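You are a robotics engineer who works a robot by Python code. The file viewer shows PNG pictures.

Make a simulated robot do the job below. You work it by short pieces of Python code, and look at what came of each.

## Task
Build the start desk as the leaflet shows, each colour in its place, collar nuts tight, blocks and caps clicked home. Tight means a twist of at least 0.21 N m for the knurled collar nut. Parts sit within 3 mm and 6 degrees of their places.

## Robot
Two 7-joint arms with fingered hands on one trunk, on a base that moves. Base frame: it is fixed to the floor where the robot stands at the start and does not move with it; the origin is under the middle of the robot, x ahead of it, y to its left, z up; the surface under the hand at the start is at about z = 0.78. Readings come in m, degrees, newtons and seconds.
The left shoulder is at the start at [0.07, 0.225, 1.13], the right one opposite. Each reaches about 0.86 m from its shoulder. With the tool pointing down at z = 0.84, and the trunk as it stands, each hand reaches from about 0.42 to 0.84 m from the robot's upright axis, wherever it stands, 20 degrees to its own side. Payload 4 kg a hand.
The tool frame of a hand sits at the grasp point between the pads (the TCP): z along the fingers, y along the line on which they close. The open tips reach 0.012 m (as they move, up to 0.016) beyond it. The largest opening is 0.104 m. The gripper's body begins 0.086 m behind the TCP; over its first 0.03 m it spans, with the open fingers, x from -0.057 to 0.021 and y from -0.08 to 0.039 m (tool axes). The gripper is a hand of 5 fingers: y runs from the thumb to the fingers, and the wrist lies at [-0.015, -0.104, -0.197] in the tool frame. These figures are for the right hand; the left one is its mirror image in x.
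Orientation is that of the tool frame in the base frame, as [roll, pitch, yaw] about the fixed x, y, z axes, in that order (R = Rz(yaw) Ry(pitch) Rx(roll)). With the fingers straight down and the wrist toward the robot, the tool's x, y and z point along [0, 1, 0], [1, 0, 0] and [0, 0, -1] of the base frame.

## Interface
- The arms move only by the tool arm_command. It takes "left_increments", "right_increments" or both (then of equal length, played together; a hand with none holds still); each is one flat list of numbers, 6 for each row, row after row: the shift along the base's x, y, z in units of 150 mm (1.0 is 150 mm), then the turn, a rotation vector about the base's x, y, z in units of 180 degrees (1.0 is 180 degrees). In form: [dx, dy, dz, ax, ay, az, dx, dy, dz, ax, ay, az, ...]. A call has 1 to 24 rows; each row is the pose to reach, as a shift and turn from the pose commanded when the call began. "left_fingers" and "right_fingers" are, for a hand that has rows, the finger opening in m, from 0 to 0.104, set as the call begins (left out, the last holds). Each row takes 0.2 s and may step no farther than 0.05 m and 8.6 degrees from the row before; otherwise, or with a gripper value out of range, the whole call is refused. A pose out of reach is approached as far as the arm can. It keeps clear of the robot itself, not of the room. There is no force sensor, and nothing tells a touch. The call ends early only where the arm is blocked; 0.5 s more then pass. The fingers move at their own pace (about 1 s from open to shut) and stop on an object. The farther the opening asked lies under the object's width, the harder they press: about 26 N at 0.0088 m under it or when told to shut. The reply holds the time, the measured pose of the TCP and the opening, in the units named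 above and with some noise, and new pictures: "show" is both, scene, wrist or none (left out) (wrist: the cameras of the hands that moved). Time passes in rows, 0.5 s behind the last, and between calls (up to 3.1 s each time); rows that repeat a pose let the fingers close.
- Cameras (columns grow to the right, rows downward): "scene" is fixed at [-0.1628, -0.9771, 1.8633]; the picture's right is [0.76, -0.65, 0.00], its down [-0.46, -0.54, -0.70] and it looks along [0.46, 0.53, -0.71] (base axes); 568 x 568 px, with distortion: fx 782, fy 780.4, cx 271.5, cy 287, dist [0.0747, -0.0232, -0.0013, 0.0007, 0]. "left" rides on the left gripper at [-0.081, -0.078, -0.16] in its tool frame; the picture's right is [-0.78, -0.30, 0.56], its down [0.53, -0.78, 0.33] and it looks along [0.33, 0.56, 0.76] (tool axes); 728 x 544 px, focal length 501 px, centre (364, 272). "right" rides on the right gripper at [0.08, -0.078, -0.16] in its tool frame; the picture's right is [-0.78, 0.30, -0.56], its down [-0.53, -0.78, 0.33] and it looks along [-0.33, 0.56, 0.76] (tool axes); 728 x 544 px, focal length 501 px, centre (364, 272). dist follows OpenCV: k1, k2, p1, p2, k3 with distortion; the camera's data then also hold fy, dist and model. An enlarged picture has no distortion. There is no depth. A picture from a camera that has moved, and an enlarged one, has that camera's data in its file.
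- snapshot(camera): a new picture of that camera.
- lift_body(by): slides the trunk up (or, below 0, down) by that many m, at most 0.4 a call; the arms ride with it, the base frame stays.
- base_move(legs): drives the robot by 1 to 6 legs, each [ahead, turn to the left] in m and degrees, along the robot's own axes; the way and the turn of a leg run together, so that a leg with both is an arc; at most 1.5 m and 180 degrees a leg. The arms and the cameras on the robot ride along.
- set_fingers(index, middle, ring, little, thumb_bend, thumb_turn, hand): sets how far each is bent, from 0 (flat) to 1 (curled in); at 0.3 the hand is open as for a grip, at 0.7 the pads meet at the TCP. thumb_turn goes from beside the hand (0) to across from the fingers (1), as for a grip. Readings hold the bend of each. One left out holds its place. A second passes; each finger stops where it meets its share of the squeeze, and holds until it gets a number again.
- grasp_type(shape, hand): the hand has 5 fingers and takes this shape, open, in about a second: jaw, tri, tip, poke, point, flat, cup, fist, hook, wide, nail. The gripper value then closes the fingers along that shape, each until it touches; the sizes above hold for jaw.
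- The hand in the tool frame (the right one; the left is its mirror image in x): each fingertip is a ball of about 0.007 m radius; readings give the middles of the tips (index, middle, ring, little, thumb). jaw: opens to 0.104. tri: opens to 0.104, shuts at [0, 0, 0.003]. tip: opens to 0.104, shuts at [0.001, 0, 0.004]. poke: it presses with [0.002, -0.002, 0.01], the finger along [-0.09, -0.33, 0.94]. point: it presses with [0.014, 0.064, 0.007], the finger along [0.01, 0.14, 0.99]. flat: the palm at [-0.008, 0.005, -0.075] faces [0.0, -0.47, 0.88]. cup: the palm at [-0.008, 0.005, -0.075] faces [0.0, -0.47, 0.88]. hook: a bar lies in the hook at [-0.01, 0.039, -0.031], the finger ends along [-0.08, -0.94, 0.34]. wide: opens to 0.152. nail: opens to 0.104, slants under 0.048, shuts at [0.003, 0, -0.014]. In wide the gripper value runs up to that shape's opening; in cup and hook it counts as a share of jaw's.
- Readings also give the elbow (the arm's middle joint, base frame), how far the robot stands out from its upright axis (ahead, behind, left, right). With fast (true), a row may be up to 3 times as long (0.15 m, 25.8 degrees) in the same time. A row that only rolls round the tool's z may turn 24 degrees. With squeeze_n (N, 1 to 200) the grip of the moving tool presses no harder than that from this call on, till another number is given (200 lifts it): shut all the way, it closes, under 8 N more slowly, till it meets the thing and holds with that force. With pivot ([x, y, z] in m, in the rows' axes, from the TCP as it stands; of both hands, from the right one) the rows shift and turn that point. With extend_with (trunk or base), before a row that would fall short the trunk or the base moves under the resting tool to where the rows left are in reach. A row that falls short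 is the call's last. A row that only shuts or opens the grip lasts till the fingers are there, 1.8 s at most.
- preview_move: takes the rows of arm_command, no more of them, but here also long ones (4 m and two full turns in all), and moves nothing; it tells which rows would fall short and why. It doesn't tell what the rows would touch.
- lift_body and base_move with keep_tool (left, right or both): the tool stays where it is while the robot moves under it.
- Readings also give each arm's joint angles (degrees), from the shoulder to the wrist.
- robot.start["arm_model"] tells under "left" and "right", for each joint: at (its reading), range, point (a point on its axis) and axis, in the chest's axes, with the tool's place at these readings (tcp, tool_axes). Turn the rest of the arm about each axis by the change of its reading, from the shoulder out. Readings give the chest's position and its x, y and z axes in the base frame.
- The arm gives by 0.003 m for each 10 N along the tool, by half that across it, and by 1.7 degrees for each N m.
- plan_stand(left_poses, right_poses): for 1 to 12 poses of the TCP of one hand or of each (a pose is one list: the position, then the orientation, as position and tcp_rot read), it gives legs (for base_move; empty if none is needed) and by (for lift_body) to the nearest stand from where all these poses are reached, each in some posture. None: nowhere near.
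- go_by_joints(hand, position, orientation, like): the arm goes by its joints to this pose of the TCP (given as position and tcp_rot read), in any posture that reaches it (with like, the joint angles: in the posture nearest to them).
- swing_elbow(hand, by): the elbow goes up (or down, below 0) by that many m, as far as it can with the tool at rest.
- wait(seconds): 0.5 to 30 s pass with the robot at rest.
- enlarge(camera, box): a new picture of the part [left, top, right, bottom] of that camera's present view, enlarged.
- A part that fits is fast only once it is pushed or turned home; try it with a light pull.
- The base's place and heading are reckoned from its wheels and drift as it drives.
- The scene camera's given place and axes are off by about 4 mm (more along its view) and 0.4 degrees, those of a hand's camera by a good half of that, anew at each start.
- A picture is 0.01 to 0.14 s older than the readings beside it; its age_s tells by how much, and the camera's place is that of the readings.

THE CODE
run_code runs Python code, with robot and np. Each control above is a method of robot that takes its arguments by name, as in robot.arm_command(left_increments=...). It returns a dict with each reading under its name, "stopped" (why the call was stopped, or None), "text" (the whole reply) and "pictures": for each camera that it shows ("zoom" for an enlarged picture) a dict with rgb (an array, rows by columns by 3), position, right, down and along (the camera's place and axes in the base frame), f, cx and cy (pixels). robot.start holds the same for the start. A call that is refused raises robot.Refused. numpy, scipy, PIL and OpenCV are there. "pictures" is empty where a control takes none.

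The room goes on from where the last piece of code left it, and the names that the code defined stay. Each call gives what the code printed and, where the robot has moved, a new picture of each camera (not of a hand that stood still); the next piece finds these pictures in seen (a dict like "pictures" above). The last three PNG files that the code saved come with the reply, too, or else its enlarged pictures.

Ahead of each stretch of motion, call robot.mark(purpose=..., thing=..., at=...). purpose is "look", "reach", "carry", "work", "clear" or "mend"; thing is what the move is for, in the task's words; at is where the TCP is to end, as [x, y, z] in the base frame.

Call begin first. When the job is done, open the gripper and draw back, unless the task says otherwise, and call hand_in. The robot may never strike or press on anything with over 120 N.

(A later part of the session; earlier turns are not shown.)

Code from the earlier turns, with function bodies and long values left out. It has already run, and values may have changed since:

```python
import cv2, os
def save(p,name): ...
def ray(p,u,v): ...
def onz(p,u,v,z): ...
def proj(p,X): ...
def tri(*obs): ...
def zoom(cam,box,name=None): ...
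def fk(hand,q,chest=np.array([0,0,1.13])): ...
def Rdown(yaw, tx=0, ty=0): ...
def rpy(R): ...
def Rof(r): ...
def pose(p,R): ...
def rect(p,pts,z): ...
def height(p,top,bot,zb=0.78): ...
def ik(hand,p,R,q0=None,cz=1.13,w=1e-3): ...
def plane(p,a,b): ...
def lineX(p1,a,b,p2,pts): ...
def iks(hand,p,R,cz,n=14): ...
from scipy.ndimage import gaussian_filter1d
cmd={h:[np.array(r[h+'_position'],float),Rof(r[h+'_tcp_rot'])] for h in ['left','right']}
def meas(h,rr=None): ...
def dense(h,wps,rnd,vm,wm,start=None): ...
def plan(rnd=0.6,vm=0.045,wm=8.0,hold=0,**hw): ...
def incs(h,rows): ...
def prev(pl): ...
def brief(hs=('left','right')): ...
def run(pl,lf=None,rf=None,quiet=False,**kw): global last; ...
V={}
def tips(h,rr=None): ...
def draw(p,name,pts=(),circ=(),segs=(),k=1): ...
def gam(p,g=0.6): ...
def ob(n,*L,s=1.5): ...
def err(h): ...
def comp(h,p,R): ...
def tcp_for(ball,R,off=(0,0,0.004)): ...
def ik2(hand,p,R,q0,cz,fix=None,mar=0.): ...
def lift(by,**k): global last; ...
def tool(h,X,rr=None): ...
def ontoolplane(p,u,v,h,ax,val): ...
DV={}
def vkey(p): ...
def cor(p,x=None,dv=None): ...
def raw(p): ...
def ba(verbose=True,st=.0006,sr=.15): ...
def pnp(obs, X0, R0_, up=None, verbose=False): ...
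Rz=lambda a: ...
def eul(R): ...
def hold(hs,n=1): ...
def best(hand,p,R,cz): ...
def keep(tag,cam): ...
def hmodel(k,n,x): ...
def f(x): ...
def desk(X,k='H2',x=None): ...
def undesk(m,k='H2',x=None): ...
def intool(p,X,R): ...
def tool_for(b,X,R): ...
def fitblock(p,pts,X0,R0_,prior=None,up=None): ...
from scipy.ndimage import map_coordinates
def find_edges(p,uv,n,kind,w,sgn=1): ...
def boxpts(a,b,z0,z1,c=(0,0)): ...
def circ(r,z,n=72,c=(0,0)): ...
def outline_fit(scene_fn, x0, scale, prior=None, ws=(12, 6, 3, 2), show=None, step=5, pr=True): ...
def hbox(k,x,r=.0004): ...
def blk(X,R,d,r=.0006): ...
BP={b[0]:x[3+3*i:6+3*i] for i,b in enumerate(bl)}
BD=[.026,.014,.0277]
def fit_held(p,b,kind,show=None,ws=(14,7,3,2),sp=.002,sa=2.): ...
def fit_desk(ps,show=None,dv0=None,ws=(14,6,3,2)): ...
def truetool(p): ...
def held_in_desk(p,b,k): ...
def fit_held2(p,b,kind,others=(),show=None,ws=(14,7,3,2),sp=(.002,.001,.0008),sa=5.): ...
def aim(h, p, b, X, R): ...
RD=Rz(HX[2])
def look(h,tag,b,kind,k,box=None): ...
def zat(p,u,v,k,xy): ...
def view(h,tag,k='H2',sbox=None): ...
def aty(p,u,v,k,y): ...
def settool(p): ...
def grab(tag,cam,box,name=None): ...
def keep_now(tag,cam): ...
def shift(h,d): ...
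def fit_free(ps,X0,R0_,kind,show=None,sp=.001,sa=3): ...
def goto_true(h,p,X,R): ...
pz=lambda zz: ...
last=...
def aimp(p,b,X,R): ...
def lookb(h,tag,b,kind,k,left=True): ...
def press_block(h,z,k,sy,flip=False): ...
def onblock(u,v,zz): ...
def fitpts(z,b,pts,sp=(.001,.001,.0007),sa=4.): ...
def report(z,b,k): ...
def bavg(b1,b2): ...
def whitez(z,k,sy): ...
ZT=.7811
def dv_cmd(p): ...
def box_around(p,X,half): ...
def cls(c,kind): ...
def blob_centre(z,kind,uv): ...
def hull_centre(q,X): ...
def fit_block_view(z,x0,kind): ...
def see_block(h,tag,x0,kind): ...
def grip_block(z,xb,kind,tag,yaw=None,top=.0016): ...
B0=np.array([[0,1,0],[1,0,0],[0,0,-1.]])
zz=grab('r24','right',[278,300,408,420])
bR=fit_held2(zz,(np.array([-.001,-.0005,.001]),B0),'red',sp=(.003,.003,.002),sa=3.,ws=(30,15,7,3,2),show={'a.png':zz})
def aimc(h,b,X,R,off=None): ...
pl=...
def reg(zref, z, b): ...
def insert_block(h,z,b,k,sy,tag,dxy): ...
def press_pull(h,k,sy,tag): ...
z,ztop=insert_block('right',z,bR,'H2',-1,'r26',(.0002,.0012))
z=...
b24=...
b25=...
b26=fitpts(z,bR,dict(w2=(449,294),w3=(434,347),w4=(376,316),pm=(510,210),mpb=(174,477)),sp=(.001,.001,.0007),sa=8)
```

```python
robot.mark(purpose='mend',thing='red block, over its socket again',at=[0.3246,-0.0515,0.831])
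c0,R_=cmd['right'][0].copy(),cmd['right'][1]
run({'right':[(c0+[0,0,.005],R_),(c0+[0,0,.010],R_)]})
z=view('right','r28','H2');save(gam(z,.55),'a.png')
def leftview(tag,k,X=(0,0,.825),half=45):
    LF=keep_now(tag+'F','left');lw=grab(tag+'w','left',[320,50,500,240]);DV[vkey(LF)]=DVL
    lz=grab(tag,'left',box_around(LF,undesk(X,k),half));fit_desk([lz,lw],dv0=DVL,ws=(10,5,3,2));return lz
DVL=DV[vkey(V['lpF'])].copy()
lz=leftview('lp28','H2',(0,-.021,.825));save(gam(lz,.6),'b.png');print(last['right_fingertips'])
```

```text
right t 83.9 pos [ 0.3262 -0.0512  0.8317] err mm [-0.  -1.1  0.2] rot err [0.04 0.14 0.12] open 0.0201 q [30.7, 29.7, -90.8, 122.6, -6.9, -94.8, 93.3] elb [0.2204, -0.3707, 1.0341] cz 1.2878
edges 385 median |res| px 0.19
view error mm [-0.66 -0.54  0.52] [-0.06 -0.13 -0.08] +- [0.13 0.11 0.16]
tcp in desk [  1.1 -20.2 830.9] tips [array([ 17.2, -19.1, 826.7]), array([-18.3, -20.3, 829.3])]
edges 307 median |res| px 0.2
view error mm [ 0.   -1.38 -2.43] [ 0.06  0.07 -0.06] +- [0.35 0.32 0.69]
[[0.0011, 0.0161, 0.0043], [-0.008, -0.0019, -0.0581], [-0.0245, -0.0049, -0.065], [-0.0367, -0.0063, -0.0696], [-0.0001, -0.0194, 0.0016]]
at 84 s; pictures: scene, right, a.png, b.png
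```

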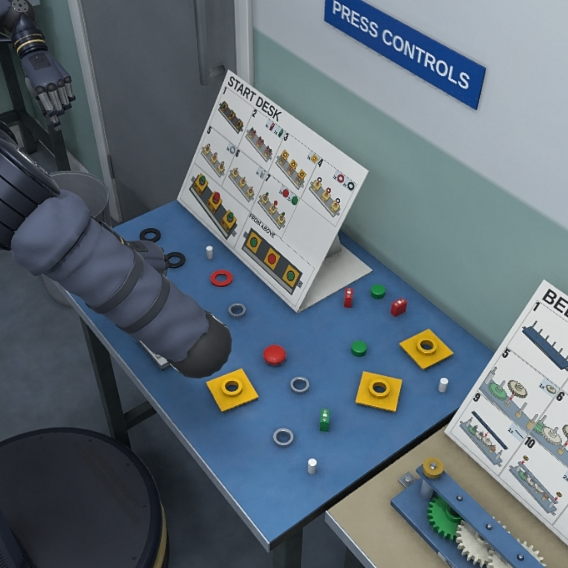

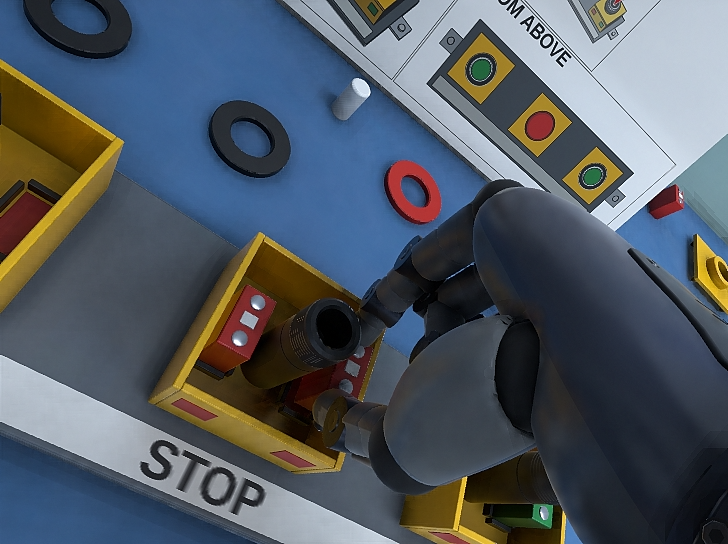

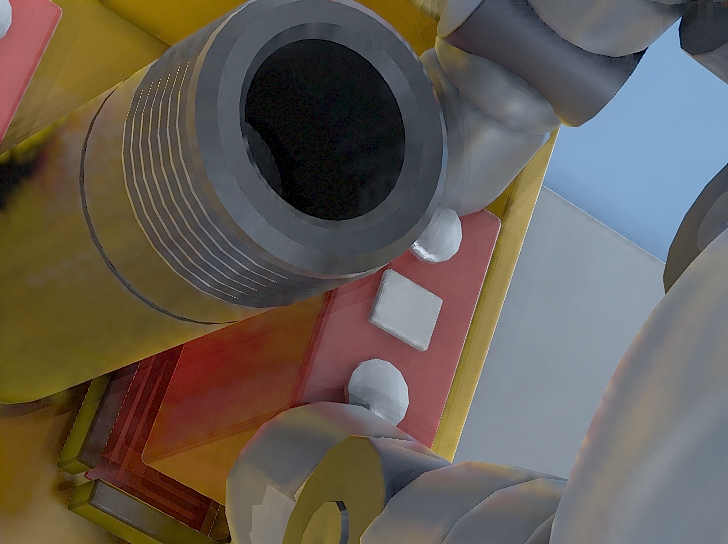

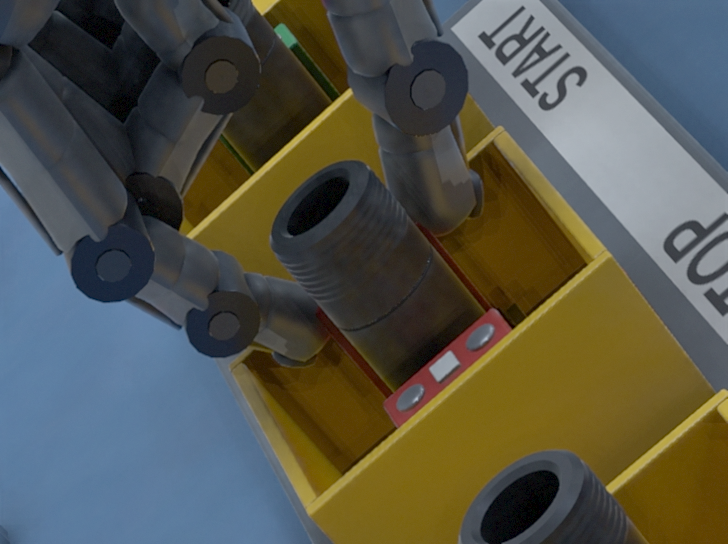

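```python
print('seated white',proj(cor(lz),undesk([0,.021,.8205]))[0],'seen 444,365')
b2=fit_held2(z,b25,'red',others=[lz],sp=(.002,.002,.002),sa=1.,ws=(10,5,3,2),show={'a.png':lz,'b.png':z});report(z,b2,'H2');report(z,b25,'H2')
q=cor(lz)
for (u,v),xx in [((317,312),.013),((383,393),.013),((420,226),-.013),((487,309),-.013)]:print(aty(lz,u,v,'H2',-.0155),aty(lz,u,v,'H2',-.0275))
print('seated ends',aty(lz,383,403,'H2',.0145),aty(lz,494,308,'H2',.0145))
```

```text
seated white [443.638  365.2434] seen 444,365
edges 59 median |res| px 0.1
held shift mm [ 1.41 -1.41 -2.5 ] [0.3 0.3 0.3] +- [0.12 0.23 0.22] [0.4 0.8 0.5] at [ 0.1  -1.96 -0.24]
top [ -0.83 -20.12 831.18] bottom [ -1.17 -20.17 803.48] [-0.1  0.7  0.6]
top [  0.6  -21.52 828.68] bottom [  0.4  -21.76 800.98] [-0.5  0.4  0.3]
[ 13.1423 -15.5    827.0023] [ 13.9286 -27.5    821.3332]
[ 13.5975 -15.5    805.4536] [ 14.3941 -27.5    799.299 ]
[-11.1753 -15.5    826.2905] [-10.9368 -27.5    820.6053]
[-11.1861 -15.5    804.4967] [-10.9479 -27.5    798.3206]
seated ends [ 12.7575  14.5    819.3313] [-12.8348  14.5    819.182 ]
at 84 s; pictures: a.png, b.png
```

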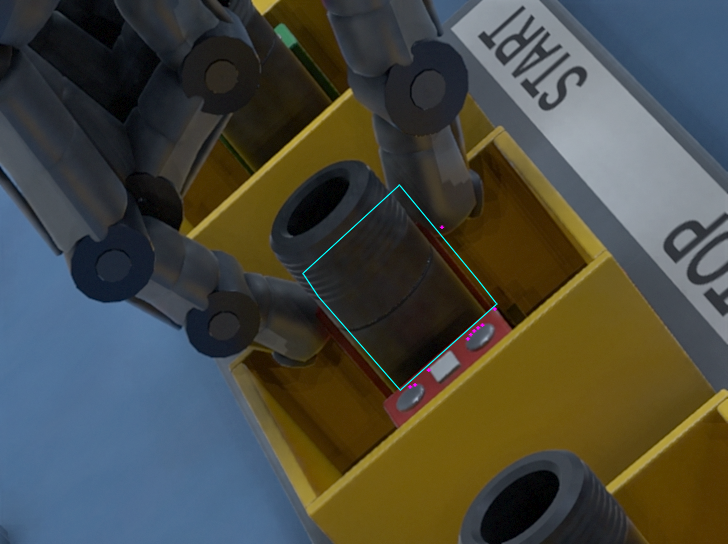

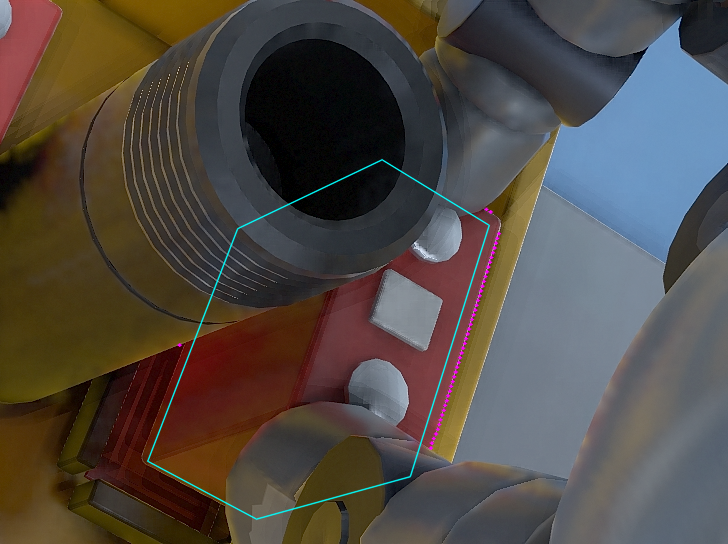

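```python
def xprofile(lz,k,y,zs,kind='red'):
    q=cor(lz);xs=np.arange(-.018,.018,.00005);im=cv2.GaussianBlur(lz['rgb'].astype(np.float32),(0,0),.7);pr=0
    for zz_ in zs:
        uv=proj(q,np.array([undesk([x,y,zz_],k) for x in xs]));pr=pr+np.stack([map_coordinates(im[...,c],[uv[:,1],uv[:,0]],order=1) for c in range(3)],-1)
    pr/=len(zs);s=pr.sum(1)+10;f=(pr[:,0]-pr[:,1])/s if kind=='red' else (pr[:,1]-pr[:,0])/s
    f=gaussian_filter1d(f,2);g=np.gradient(f);out=[]
    for sel,sgn in [(xs<-.009,1),(xs>.009,-1)]:out.append(xs[sel][np.argmax(sgn*g[sel])]*1000)
    print('ends',np.round(out,2),'centre',round(np.mean(out),2),'len',round(out[1]-out[0],2));return xs,f,np.mean(out)/1000
xs,f,xc=xprofile(lz,'H2',-.016,np.arange(.808,.821,.001))
print([(round(x*1000,1),round(float(v),2)) for x,v in zip(xs[::10],f[::10]) if abs(x)>.009])
def slide_to_x(z,b,k,x):
    P,Rt=truetool(z);X=P+Rt@(b[0]+b[1]@[0,0,-.014]);d=X-cor(z)['position'];d/=np.linalg.norm(d)
    t=(x-desk(X,k)[0])/(RD.T@d)[0];nb=(b[0]+Rt.T@d*t,b[1]);print('in hand',(nb[0]*1000).round(2));return nb
b28=fitpts(z,b25,dict(w1=(392,269),w2=(442,299),w3=(426,351),w4=(374,320),pm=(501,220),mpb=(142,459)),sp=(.001,.001,.0005),sa=2)
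bR=slide_to_x(z,b28,'H2',xc);report(z,bR,'H2')
```

```text
ends [-11.75  13.75] centre 1.0 len 25.5
[(np.float64(-18.0), 0.26), (np.float64(-17.5), 0.25), (np.float64(-17.0), 0.25), (np.float64(-16.5), 0.25), (np.float64(-16.0), 0.25), (np.float64(-15.5), 0.25), (np.float64(-15.0), 0.25), (np.float64(-14.5), 0.26), (np.float64(-14.0), 0.26), (np.float64(-13.5), 0.25), (np.float64(-13.0), 0.25), (np.float64(-12.5), 0.25), (np.float64(-12.0), 0.29), (np.float64(-11.5), 0.51), (np.float64(-11.0), 0.46), (np.float64(-10.5), 0.16), (np.float64(-10.0), 0.14), (np.float64(-9.5), 0.13), (np.float64(9.0), 0.03), (np.float64(9.5), 0.04), (np.float64(10.0), 0.04), (np.float64(10.5), 0.05), (np.float64(11.0), 0.06), (np.float64(11.5), 0.07), (np.float64(12.0), 0.11), (np.float64(12.5), 0.43), (np.float64(13.0), 0.48), (np.float64(13.5), 0.47), (np.float64(14.0), 0.29), (np.float64(14.5), 0.26), (np.float64(15.0), 0.26), (np.float64(15.5), 0.27), (np.float64(16.0), 0.26), (np.float64(16.5), 0.27), (np.float64(17.0), 0.27), (np.float64(17.5), 0.25)]
res [-2.8 -0.2  1.2  1.   3.  -0.7 -1.2  0.   0.6 -0.  -0.7 -0.1] at [-1.38 -0.54  2.51]
in hand [-1.86 -0.08  3.55]
top [  1.07 -22.06 827.39] bottom [  0.93 -22.16 799.69] [-0.2  0.3  0.4]
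at 84 s; pictures: none, as the robot has not moved
```

```python
def insert_block(h,z,b,k,sy,tag):
    X,e=held_in_desk(z,b,k);pa,Ra_=aimp(z,b,undesk([0,sy*.0211,.8193],k),RD if (RD.T@truetool(z)[1]@b[1])[0,0]>0 else RD@Rz(180))
    d=X[2]-.8193
    run({h:[(pa+[0,0,min(d-.001,.0068)],Ra_),(pa+[0,0,.005],Ra_),(pa+[0,0,.0025],Ra_),(pa,Ra_)]})
    z2=view(h,tag,k);report(z2,b,k);whitez(z2,k,sy);print('true-cmd',((truetool(z2)[0]-cmd[h][0])*1000).round(2))
    return z2,held_in_desk(z2,b,k)[0][2]
robot.mark(purpose='carry',thing='red block into the STOP housing, right socket',at=[0.325,-0.050,0.823])
z,ztop=insert_block('right',z,bR,'H2',-1,'r29')
if ztop<.8212: save(gam(z,.6),'c.png');z=press_pull('right','H2',-1,'r30')
```

```text
right t 85.1 pos [ 0.3264 -0.0495  0.825 ] err mm [ 1.2 -0.4  1.6] rot err [ 0.2  -0.08 -0.11] open 0.0201 q [30.8, 29.4, -92.0, 121.4, -7.7, -94.2, 95.0] elb [0.2223, -0.3714, 1.0341] cz 1.2874
edges 398 median |res| px 0.19
view error mm [ 0.67 -0.96  0.1 ] [-0.12 -0.13 -0.06] +- [0.11 0.09 0.14]
tcp in desk [  0.2 -18.4 824.1] tips [array([ 16.3, -17.3, 820. ]), array([-19.2, -18.3, 822.2])]
top [  0.14 -20.2  820.5 ] bottom [  0.19 -20.1  792.8 ] [ 0.2 -0.1 -0.1]
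white top centre expected (seated, +3mm) [array([410., 317.]), array([429., 310.])]
true-cmd [-0.29 -0.92  0.64]
right t 86.1 pos [ 0.3261 -0.0497  0.8215] err mm [ 0.9 -0.6  8.1] rot err [ 0.39 -0.19 -0.11] open 0.0196 q [30.4, 29.4, -91.9, 120.8, -8.2, -93.5, 95.2] elb [0.2186, -0.3684, 1.0325] cz 1.2888
edges 395 median |res| px 0.18
view error mm [-0.76 -0.36  1.72] [-0.04 -0.08  0.01] +- [0.1  0.08 0.14]
tcp in desk [ -0.1 -18.4 821.5] tips [array([ 16.2, -18.5, 818. ]), array([-17.1, -18.8, 819. ])]
white top centre expected (seated, +3mm) [array([427., 307.]), array([446., 300.])]
true-cmd [-0.62 -0.92  8.08]
right t 88.1 pos [ 0.3249 -0.0491  0.8279] err mm [-0.3 -0.   0.5] rot err [0.01 0.04 0.09] open 0.023 q [30.5, 29.4, -91.3, 122.0, -7.7, -94.8, 94.4] elb [0.2232, -0.37, 1.0336] cz 1.2877
edges 400 median |res| px 0.18
view error mm [ 0.88 -0.86 -0.25] [-0.08 -0.08 -0.11] +- [0.11 0.1  0.15]
tcp in desk [ -0.1 -18.8 827.3] tips [array([ 16.3, -18. , 823.6]), array([-20.4, -19. , 824. ])]
white top centre expected (seated, +3mm) [array([387., 319.]), array([406., 312.])]
true-cmd [-0.59 -1.28 -0.18]
at 88 s; pictures: scene, right, c.png, b.png, a.png
```

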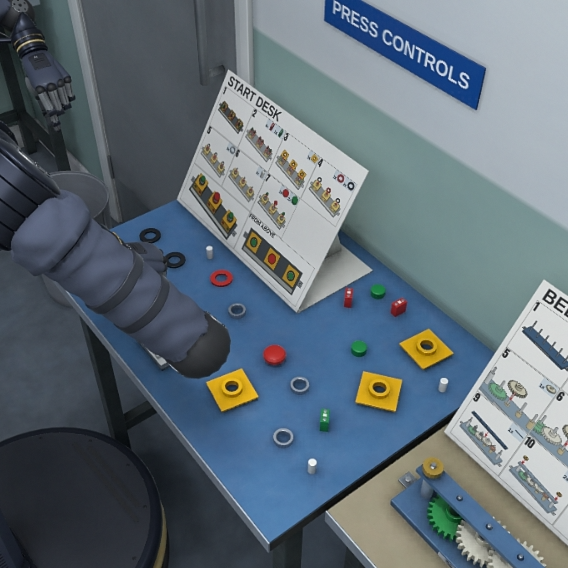

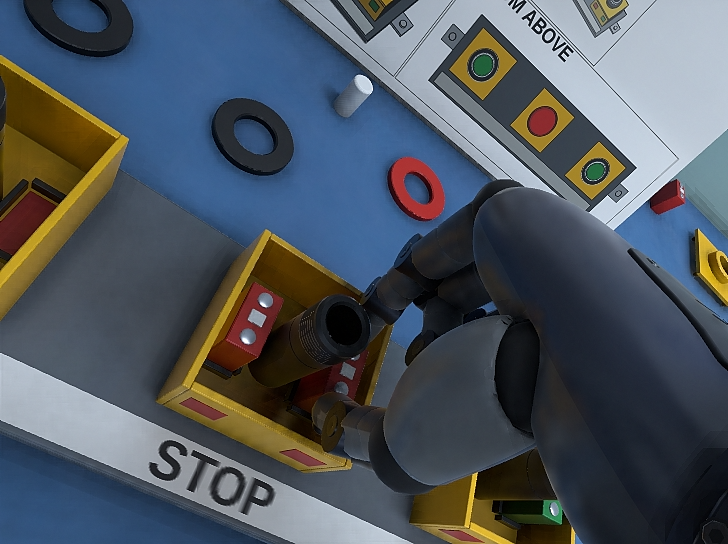

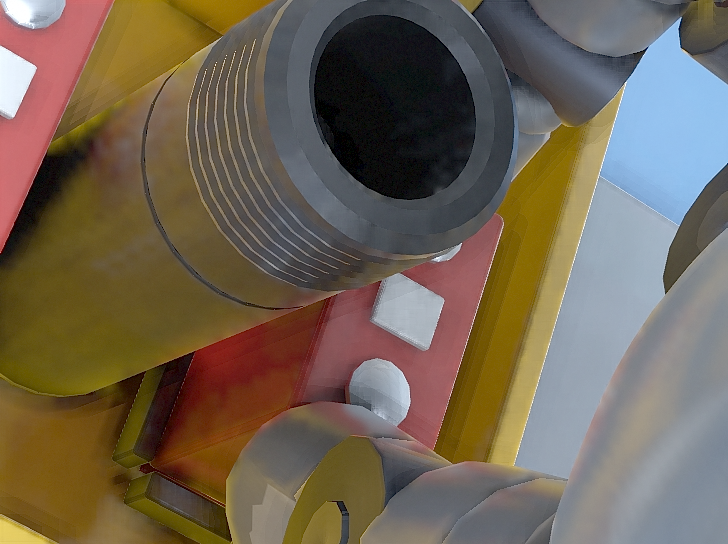

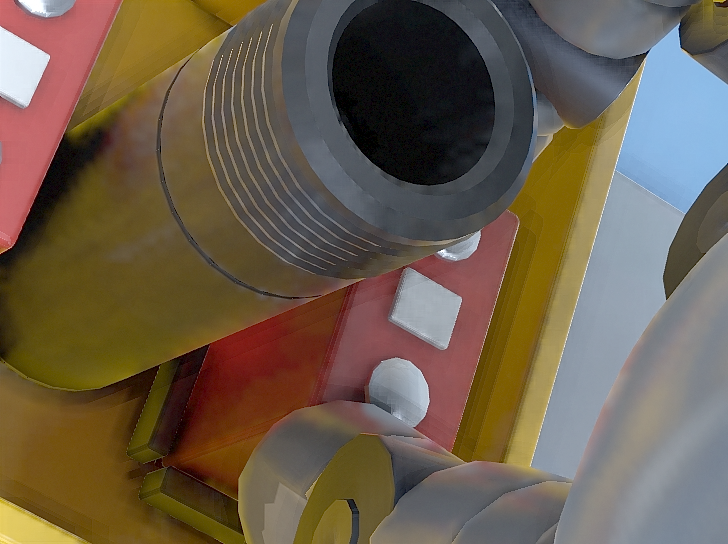

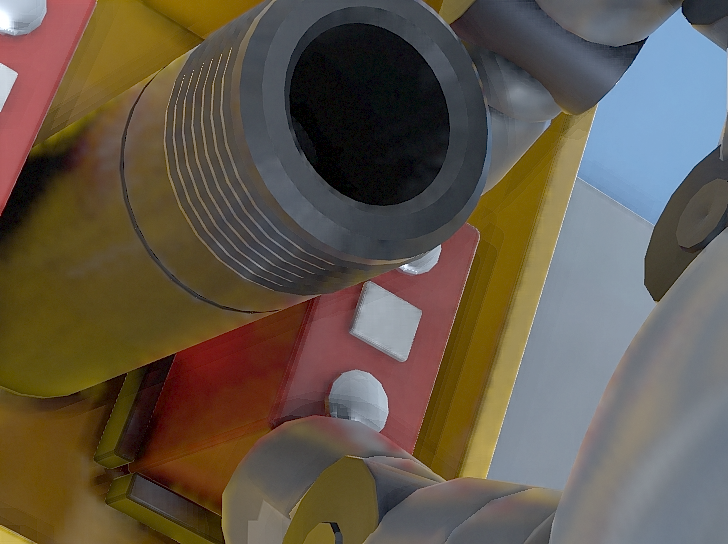

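```python
x0=BP['Ga'];c0=cmd['right'][0]
robot.mark(purpose='reach',thing='green block',at=[float(x0[0]),float(x0[1]),0.811])
pl=plan(right=[(c0+[0,-.002,.035],None,.02),(c0+[.02,-.05,.065],None),([.38,-.38,.885],Rdown(35)),([x0[0],x0[1],.84],Rdown(x0[2]))]);prev(pl)
run(pl,rf=0.045,squeeze_n=200)
z,xb=see_block('right','r31',x0,'green')
grab('r31lid','right',[330,130,560,330]);0
```

```text
13 rows: every row is in reach
right fingertips at the last pose, as now bent (base frame): [[0.401, -0.456, 0.836], [0.392, -0.478, 0.894], [0.402, -0.491, 0.901], [0.409, -0.501, 0.907], [0.375, -0.482, 0.837]]
right t 91.5 pos [ 0.3906 -0.466   0.841 ] err mm [1.3 2.2 1. ] rot err [-0.01 -0.28  0.1 ] open 0.0446 q [41.9, 85.5, -86.7, 90.2, 142.7, -24.4, -84.8] elb [0.1022, -0.5526, 1.2565] cz 1.288
edges 181 median |res| px 0.19
block [ 0.3888 -0.4683 41.9894] moved mm [-0.4 -0.1] dz 0.18 +- [0.11 0.02 0.15 0.21]
at 91 s; pictures: scene, right, a.png
```

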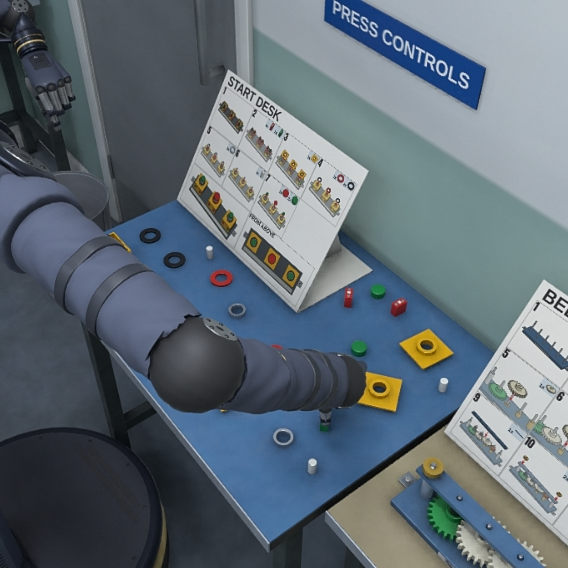

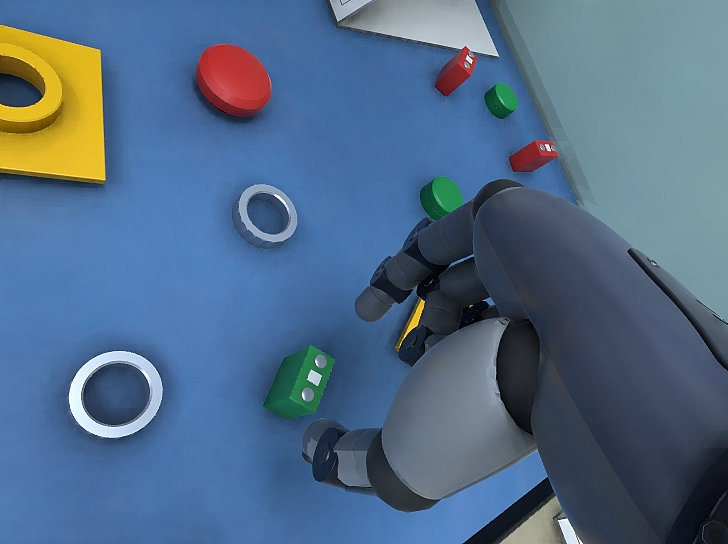

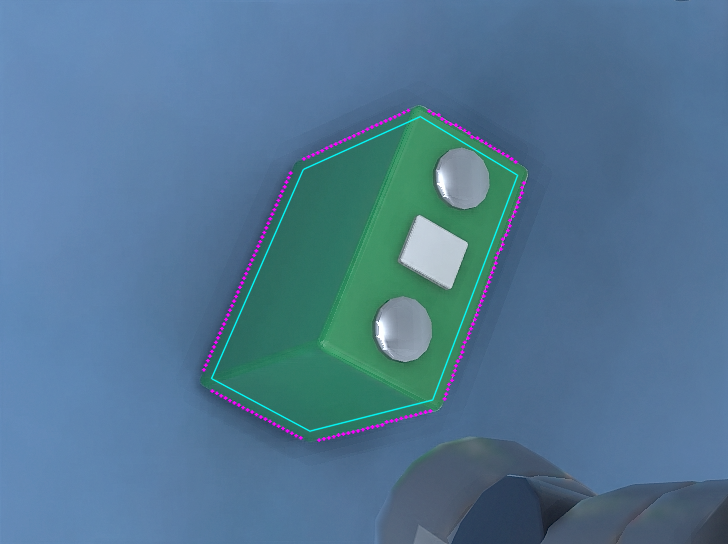

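```python
grab('r31nut','right',[50,335,185,450]);grab('r31nut2','right',[215,170,320,260]);grab('r31cap','right',[180,30,290,130])
def grip_block(z,xb,kind,tag,yaw=None,top=.0022):
    h=z['cam'];Rt=Rdown(xb[2] if yaw is None else yaw);X=np.array([xb[0],xb[1],ZT+BD[2]])
    pa,Ra_=goto_true(h,z,X-Rt@[-.0002,-.0005,top],Rt)
    run(plan(**{h:[(pa+[0,0,.014],Ra_,.015),(pa,Ra_,.012)]},rnd=.3),**{h[0]+'f':.038},quiet=True)
    run(hold([h],1),**{h[0]+'f':0.},squeeze_n=20)
    zz=grab(tag,h,[278,300,408,420]);print(last[h+'_fingertips'][0],last[h+'_fingertips'][4])
    DV[vkey(zz)]=dv_cmd(zz);b0=(np.array([-.0005,-.0005,top]),B0)
    fit_held2(zz,b0,kind,sp=(.003,.003,.003),sa=3.,ws=(30,15,7,3,2))
    b=fit_held2(zz,b0,kind,sp=(.003,.003,.0001),sa=2.,ws=(30,15,7,3,2),show={'a.png':zz});print(eul(Rdown(0)@b[1]));return zz,b
zz,bR=grip_block(z,xb,'green','r32')
pa,Ra_=aimc('right',bR,undesk([0,.021,.8275],'H1'),RD@Rz(180))
pl=plan(right=[(cmd['right'][0]+[0,0,.04],None,.025),([.38,-.25,.90],Rdown(100)),([.35,0,.905],Rdown(160)),(pa+RD@[.002,.004,.07],Ra_),(pa+RD@[0,.0007,.03],Ra_,.025),(pa,Ra_,.012)],rnd=.55);prev(pl)
```

```text
right t 94.0 pos [ 0.3902 -0.4664  0.8102] err mm [ 0.6  1.2 -1.3] rot err [ 0.01  0.1  -0.04] open 0.0182 q [38.4, 81.8, -85.9, 85.5, 148.0, -24.0, -91.0] elb [0.1116, -0.5477, 1.2332] cz 1.288
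[0.0001, 0.0171, 0.004] [0.0004, -0.0179, 0.0027]
edges 145 median |res| px 0.25
held shift mm [ 0.39  1.53 -0.11] [-0.8  1.4 -0.6] +- [0.22 0.3  0.4 ] [0.2 0.5 0.2] at [-0.11  1.03  2.09]
edges 145 median |res| px 0.24
held shift mm [ 0.34  1.59 -0.01] [-0.7  1.4 -0.6] +- [0.06 0.15 0.1 ] [0.1 0.4 0.2] at [-0.16  1.09  2.19]
[-0.7  1.4 -0.6]
25 rows: every row is in reach
right fingertips at the last pose, as now bent (base frame): [[0.32, 0.115, 0.827], [0.343, 0.123, 0.883], [0.347, 0.138, 0.891], [0.349, 0.149, 0.896], [0.355, 0.113, 0.827]]
at 94 s; pictures: scene, right, a.png
```

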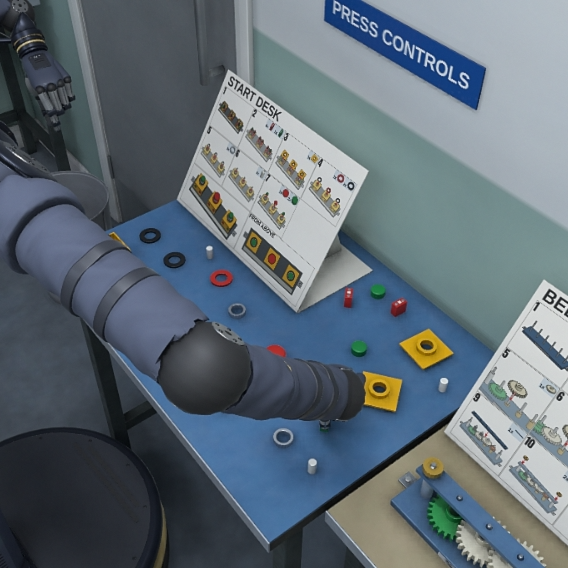

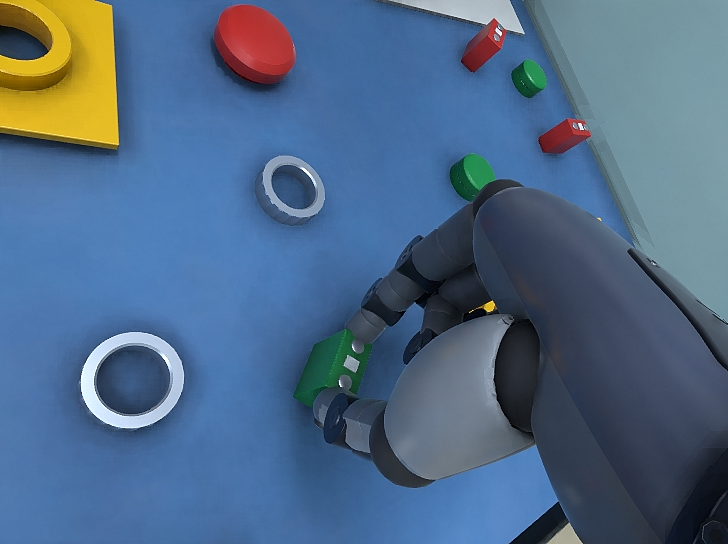

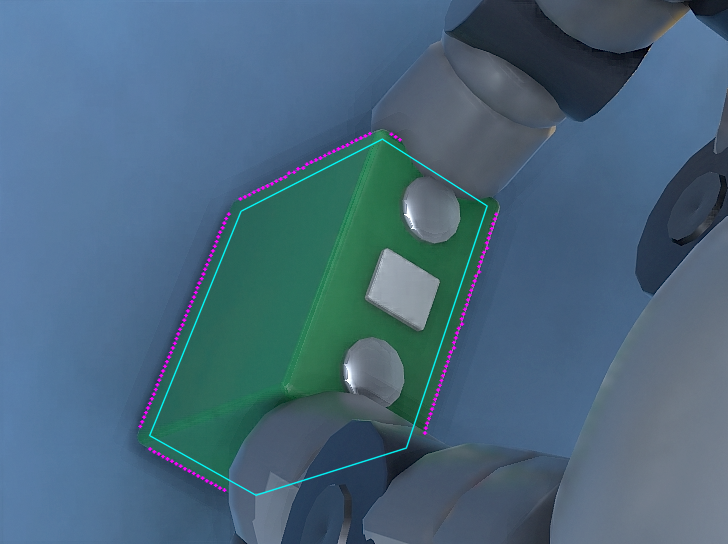

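```python
robot.mark(purpose='carry',thing='green block to the left START housing',at=[0.3356,0.114,0.822])
pl=plan(right=[(cmd['right'][0]+[0,0,.04],None,.03),([.38,-.25,.90],Rdown(100)),([.35,0,.905],Rdown(160)),(pa+RD@[.002,.005,.07],Ra_),(pa+RD@[0,.002,.028],Ra_,.025)],rnd=.55)
run(pl)
z,b_=lookb('right','r33',bR,'green','H1');reg(zz,z,bR);save(gam(z,.55),'b.png')
lz=leftview('lp33','H1',(0,.021,.835),half=55);save(gam(lz,.6),'c.png')
```

```text
right t 98.9 pos [0.3372 0.1175 0.8605] err mm [-0.2  1.5  2.1] rot err [0.03 0.06 0.24] open 0.0181 q [59.6, -8.4, -92.5, 62.2, 99.3, -89.3, -106.8] elb [0.3496, -0.1557, 1.1227] cz 1.2906
edges 319 median |res| px 0.14
view error mm [ 2.64 -1.06  0.41] [-0.05 -0.03 -0.11] +- [0.26 0.19 0.22]
tcp in desk [  2.6  21.  858.9] tips [array([-14.6,  20.6, 855.4]), array([ 19.9,  21.7, 855.1])]
edges 83 median |res| px 0.13
held shift mm [ 0.01 -0.09 -0.06] [0.9 0.4 0.9] +- [0.14 0.22 0.24] [0.2 0.5 0.3] at [-0.15  1.01  2.13]
top [  1.42  21.14 856.73] bottom [  1.37  21.09 829.03] [   0.1   -0.1 -179.9]
top [  1.51  21.13 856.79] bottom [  1.61  20.65 829.1 ] [   1.     0.2 -179. ]
true-cmd [ 0.8  -2.14  0.53]
shift in pinch px [(-1, -1, 0.91), (1, 0, 0.86)]
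edges 324 median |res| px 0.33
view error mm [ 0.31 -1.37 -1.74] [ 0.14  0.2  -0.07] +- [0.4  0.48 0.88]
at 99 s; pictures: scene, right, a.png, b.png, c.png
```

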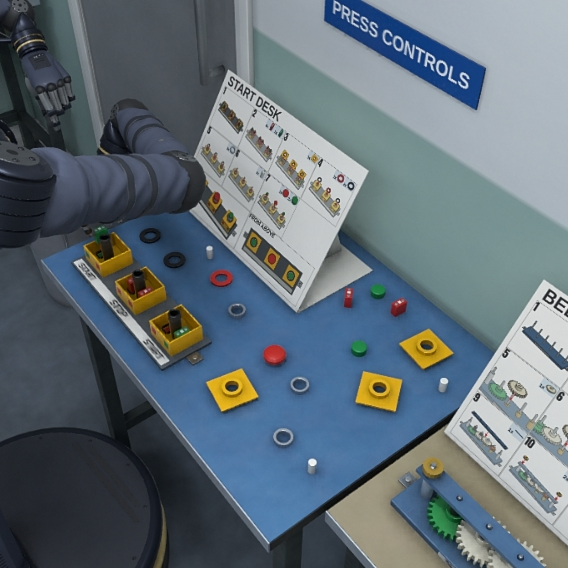

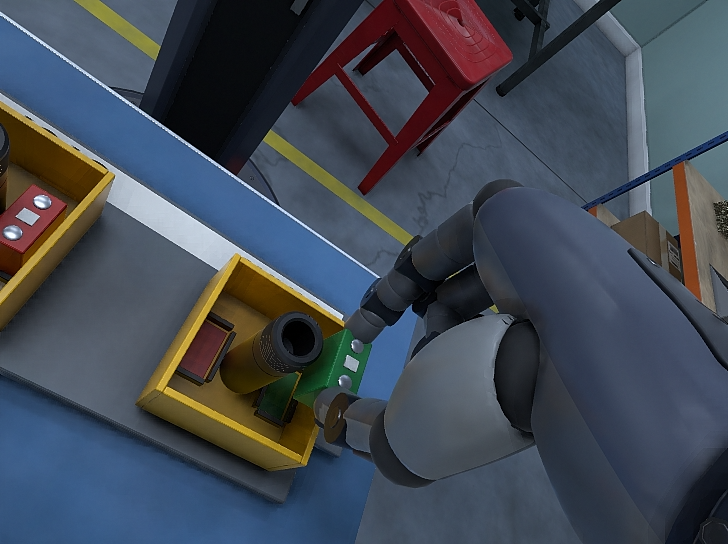

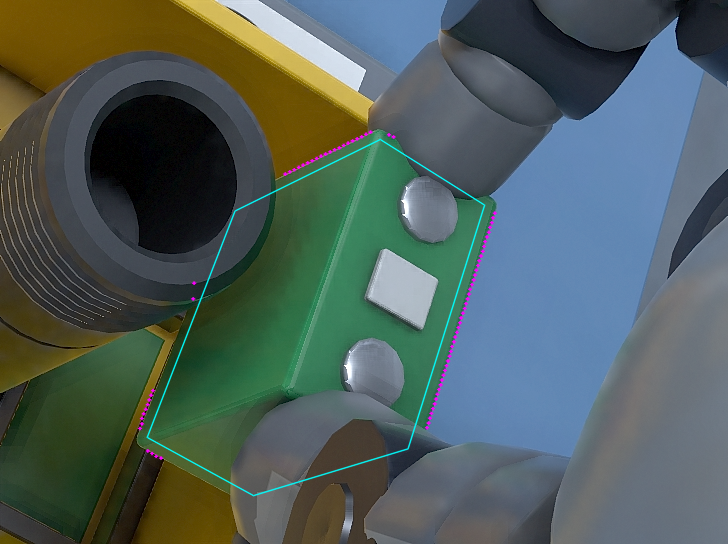

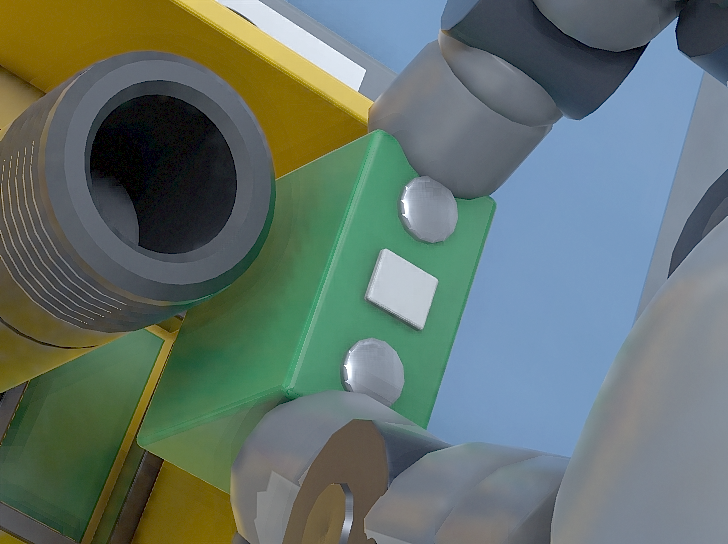

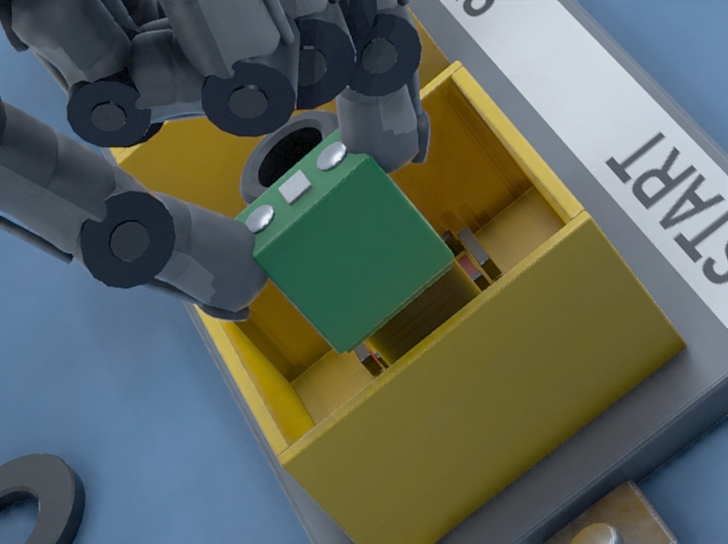

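```python
b2=fit_held2(z,b_,'green',others=[lz],sp=(.002,.002,.002),sa=2.,ws=(14,7,3,2),show={'a.png':lz});report(z,b2,'H1')
xs,f,xc=xprofile(lz,'H1',.027,np.arange(.835,.846,.001),'green')
```

```text
edges 152 median |res| px 0.21
held shift mm [-0.25  0.07  0.44] [ 0.2 -1.   0.4] +- [0.04 0.09 0.05] [0.2 0.3 0.2] at [-0.4   1.07  2.57]
top [  1.42  21.37 856.35] bottom [  1.05  20.74 828.66] [   1.3   -0.8 -178.6]
ends [-12.25  14.05] centre 0.9 len 26.3
at 99 s; pictures: a.png
```

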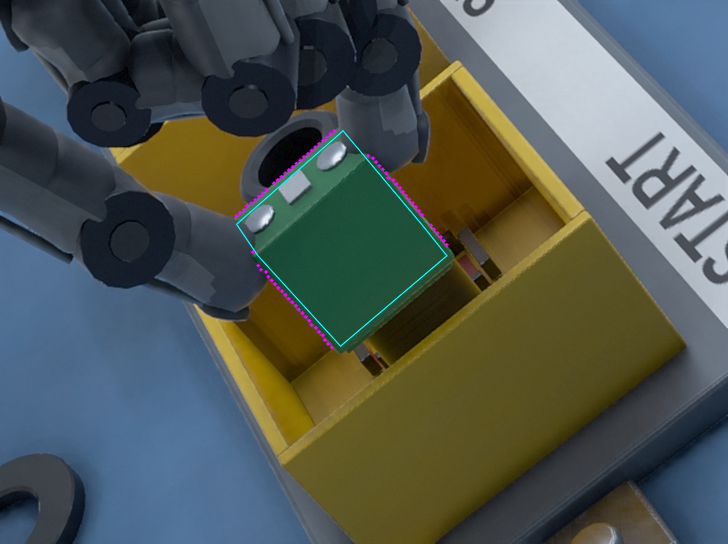

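```python
bR=b2;RF=RD@Rz(180)
pa,Ra_=aimp(z,bR,undesk([0,.0211,.8270],'H1'),RF)
run(plan(right=[(pa+[0,0,.018],Ra_,.012),(pa,Ra_,.012)],rnd=.3))
z=view('right','r34','H1');report(z,bR,'H1');reg(V['r33'],z,bR);print('true-cmd',((truetool(z)[0]-cmd['right'][0])*1000).round(2))
z,ztop=insert_block('right',z,bR,'H1',1,'r35')
if ztop<.8212: save(gam(z,.6),'c.png');z=press_pull('right','H1',1,'r36')
```

```text
right t 100.0 pos [0.3365 0.1153 0.8284] err mm [ 0.6 -0.5 -0.6] rot err [-0.15  0.01  0.07] open 0.0181 q [56.7, -7.9, -93.4, 60.1, 96.8, -85.8, -108.9] elb [0.3419, -0.16, 1.1137] cz 1.2905
edges 344 median |res| px 0.23
view error mm [ 1.76 -1.8  -0.58] [-0.05  0.06 -0.04] +- [0.14 0.11 0.18]
tcp in desk [  1.7  19.5 827.3] tips [array([-15.5,  19.7, 823.6]), array([ 19. ,  19.8, 823.8])]
top [  0.59  19.97 824.78] bottom [  0.63  19.87 797.08] [  0.2   0.1 179.9]
shift in pinch px [(0, 0, 0.74), (0, 0, 0.94)]
true-cmd [ 1.31 -3.31 -1.69]
right t 101.2 pos [0.335  0.1166 0.8241] err mm [-0.4 -0.3  0.6] rot err [-0.33 -0.06  0.02] open 0.0181 q [56.2, -8.5, -93.5, 59.0, 96.5, -85.6, -109.4] elb [0.338, -0.1575, 1.1094] cz 1.2905
edges 368 median |res| px 0.13
view error mm [ 3.13 -1.74 -0.46] [-0.04  0.03  0.  ] +- [0.11 0.09 0.14]
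tcp in desk [  0.7  21.4 823.5] tips [array([-16.5,  21.5, 819.7]), array([ 18. ,  21.6, 819.9])]
top [ -0.44  21.79 820.9 ] bottom [ -0.39  21.69 793.2 ] [  0.2   0.1 179.9]
white top centre expected (seated, +3mm) [array([389., 290.]), array([408., 283.])]
true-cmd [ 0.91 -2.58 -0.08]
right t 102.1 pos [0.3354 0.117  0.821 ] err mm [0.  0.1 7.5] rot err [-0.04 -0.18 -0.08] open 0.0192 q [55.8, -8.7, -93.4, 58.3, 96.3, -85.4, -110.1] elb [0.3402, -0.1552, 1.1071] cz 1.2905
edges 366 median |res| px 0.13
view error mm [ 1.31 -2.95 -0.81] [-0.1   0.04  0.04] +- [0.11 0.08 0.14]
tcp in desk [  0.7  21.2 820.7] tips [array([-15.1,  20.3, 816.7]), array([ 18.1,  21.4, 817.2])]
white top centre expected (seated, +3mm) [array([408., 284.]), array([428., 277.])]
true-cmd [ 0.95 -2.78  7.18]
right t 104.0 pos [0.3355 0.1169 0.826 ] err mm [ 0.1 -0.  -1.5] rot err [-0.23  0.03  0.02] open 0.0199 q [56.1, -8.4, -93.1, 59.5, 96.2, -85.8, -109.1] elb [0.3359, -0.1589, 1.1104] cz 1.2897
edges 363 median |res| px 0.21
view error mm [ 1.54 -2.85 -0.79] [-0.21  0.09 -0.05] +- [0.12 0.1  0.16]
tcp in desk [  0.6  21.3 824.6] tips [array([-17.9,  20.9, 820.8]), array([ 19.4,  20.6, 821. ])]
white top centre expected (seated, +3mm) [array([382., 294.]), array([401., 287.])]
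true-cmd [ 0.81 -2.68 -2.95]
at 104 s; pictures: scene, right, c.png, b.png, a.png
```

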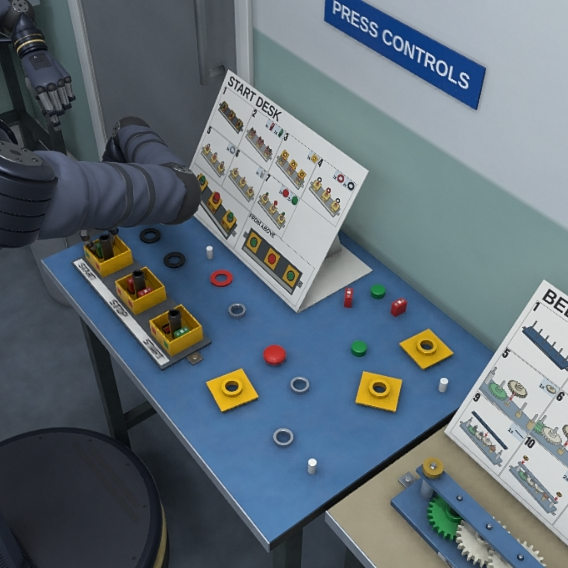

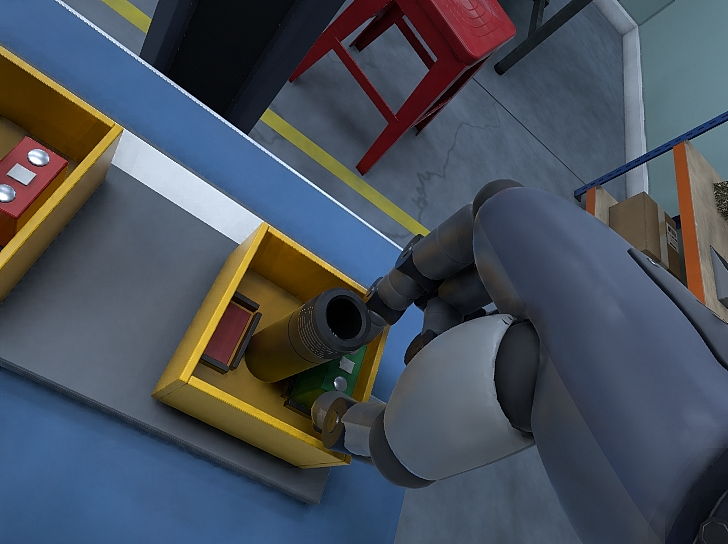

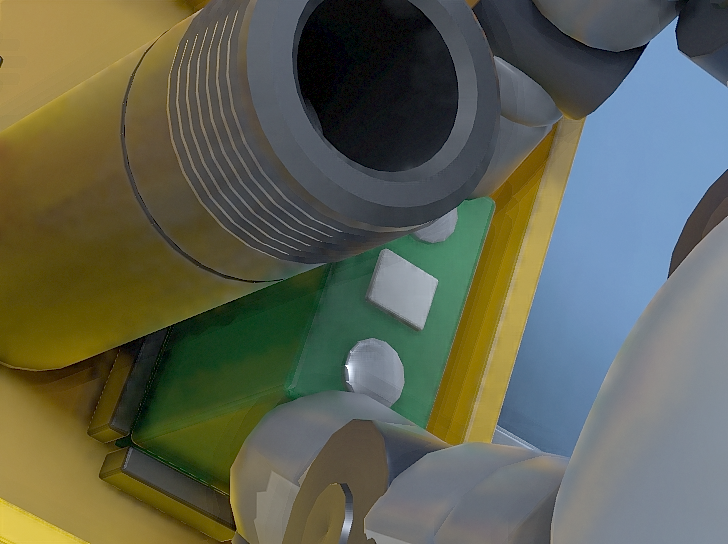

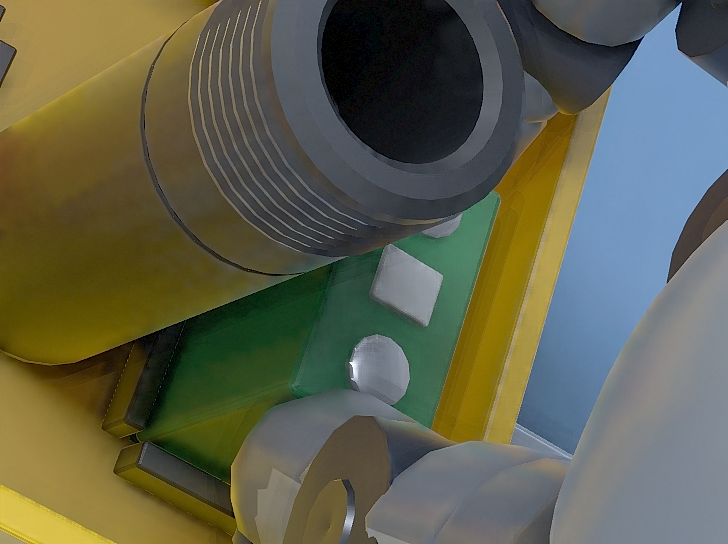

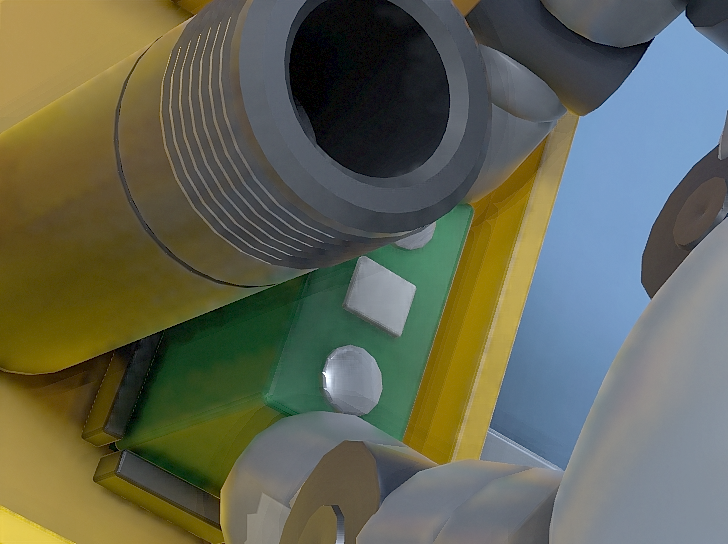

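```python
x0=BP['Rb'];c0=cmd['right'][0];Rk=Rdown(x0[2])
robot.mark(purpose='reach',thing='red block',at=[float(x0[0]),float(x0[1]),0.811])
hv=np.array([x0[0],x0[1],.838])-Rk[:,0]*.014
pl=plan(right=[(c0+[0,.002,.035],None,.02),(c0+[.01,-.01,.07],Rdown(165)),([.40,-.20,.90],Rdown(95)),([.50,-.345,.885],Rdown(50)),([.62,-.34,.85],Rk),(hv,Rk,.02)]);prev(pl)
run(pl,rf=0.045,squeeze_n=200)
z,xb=see_block('right','r37',x0,'red')
```

```text
24 rows: every row is in reach
right fingertips at the last pose, as now bent (base frame): [[0.639, -0.295, 0.834], [0.627, -0.315, 0.892], [0.637, -0.33, 0.9], [0.644, -0.339, 0.905], [0.611, -0.319, 0.835]]
right t 109.2 pos [ 0.6239 -0.3071  0.8407] err mm [-1.  -0.4  2.7] rot err [ 0.   -0.   -0.02] open 0.0458 q [54.8, 45.7, -75.0, 62.1, 97.7, -37.2, -39.5] elb [0.2719, -0.4496, 1.1526] cz 1.2886
edges 182 median |res| px 0.4
block [ 0.6171 -0.2945 40.5294] moved mm [1.3 1.5] dz 2.34 +- [0.12 0.02 0.16 0.23]
at 109 s; pictures: scene, right, a.png
```

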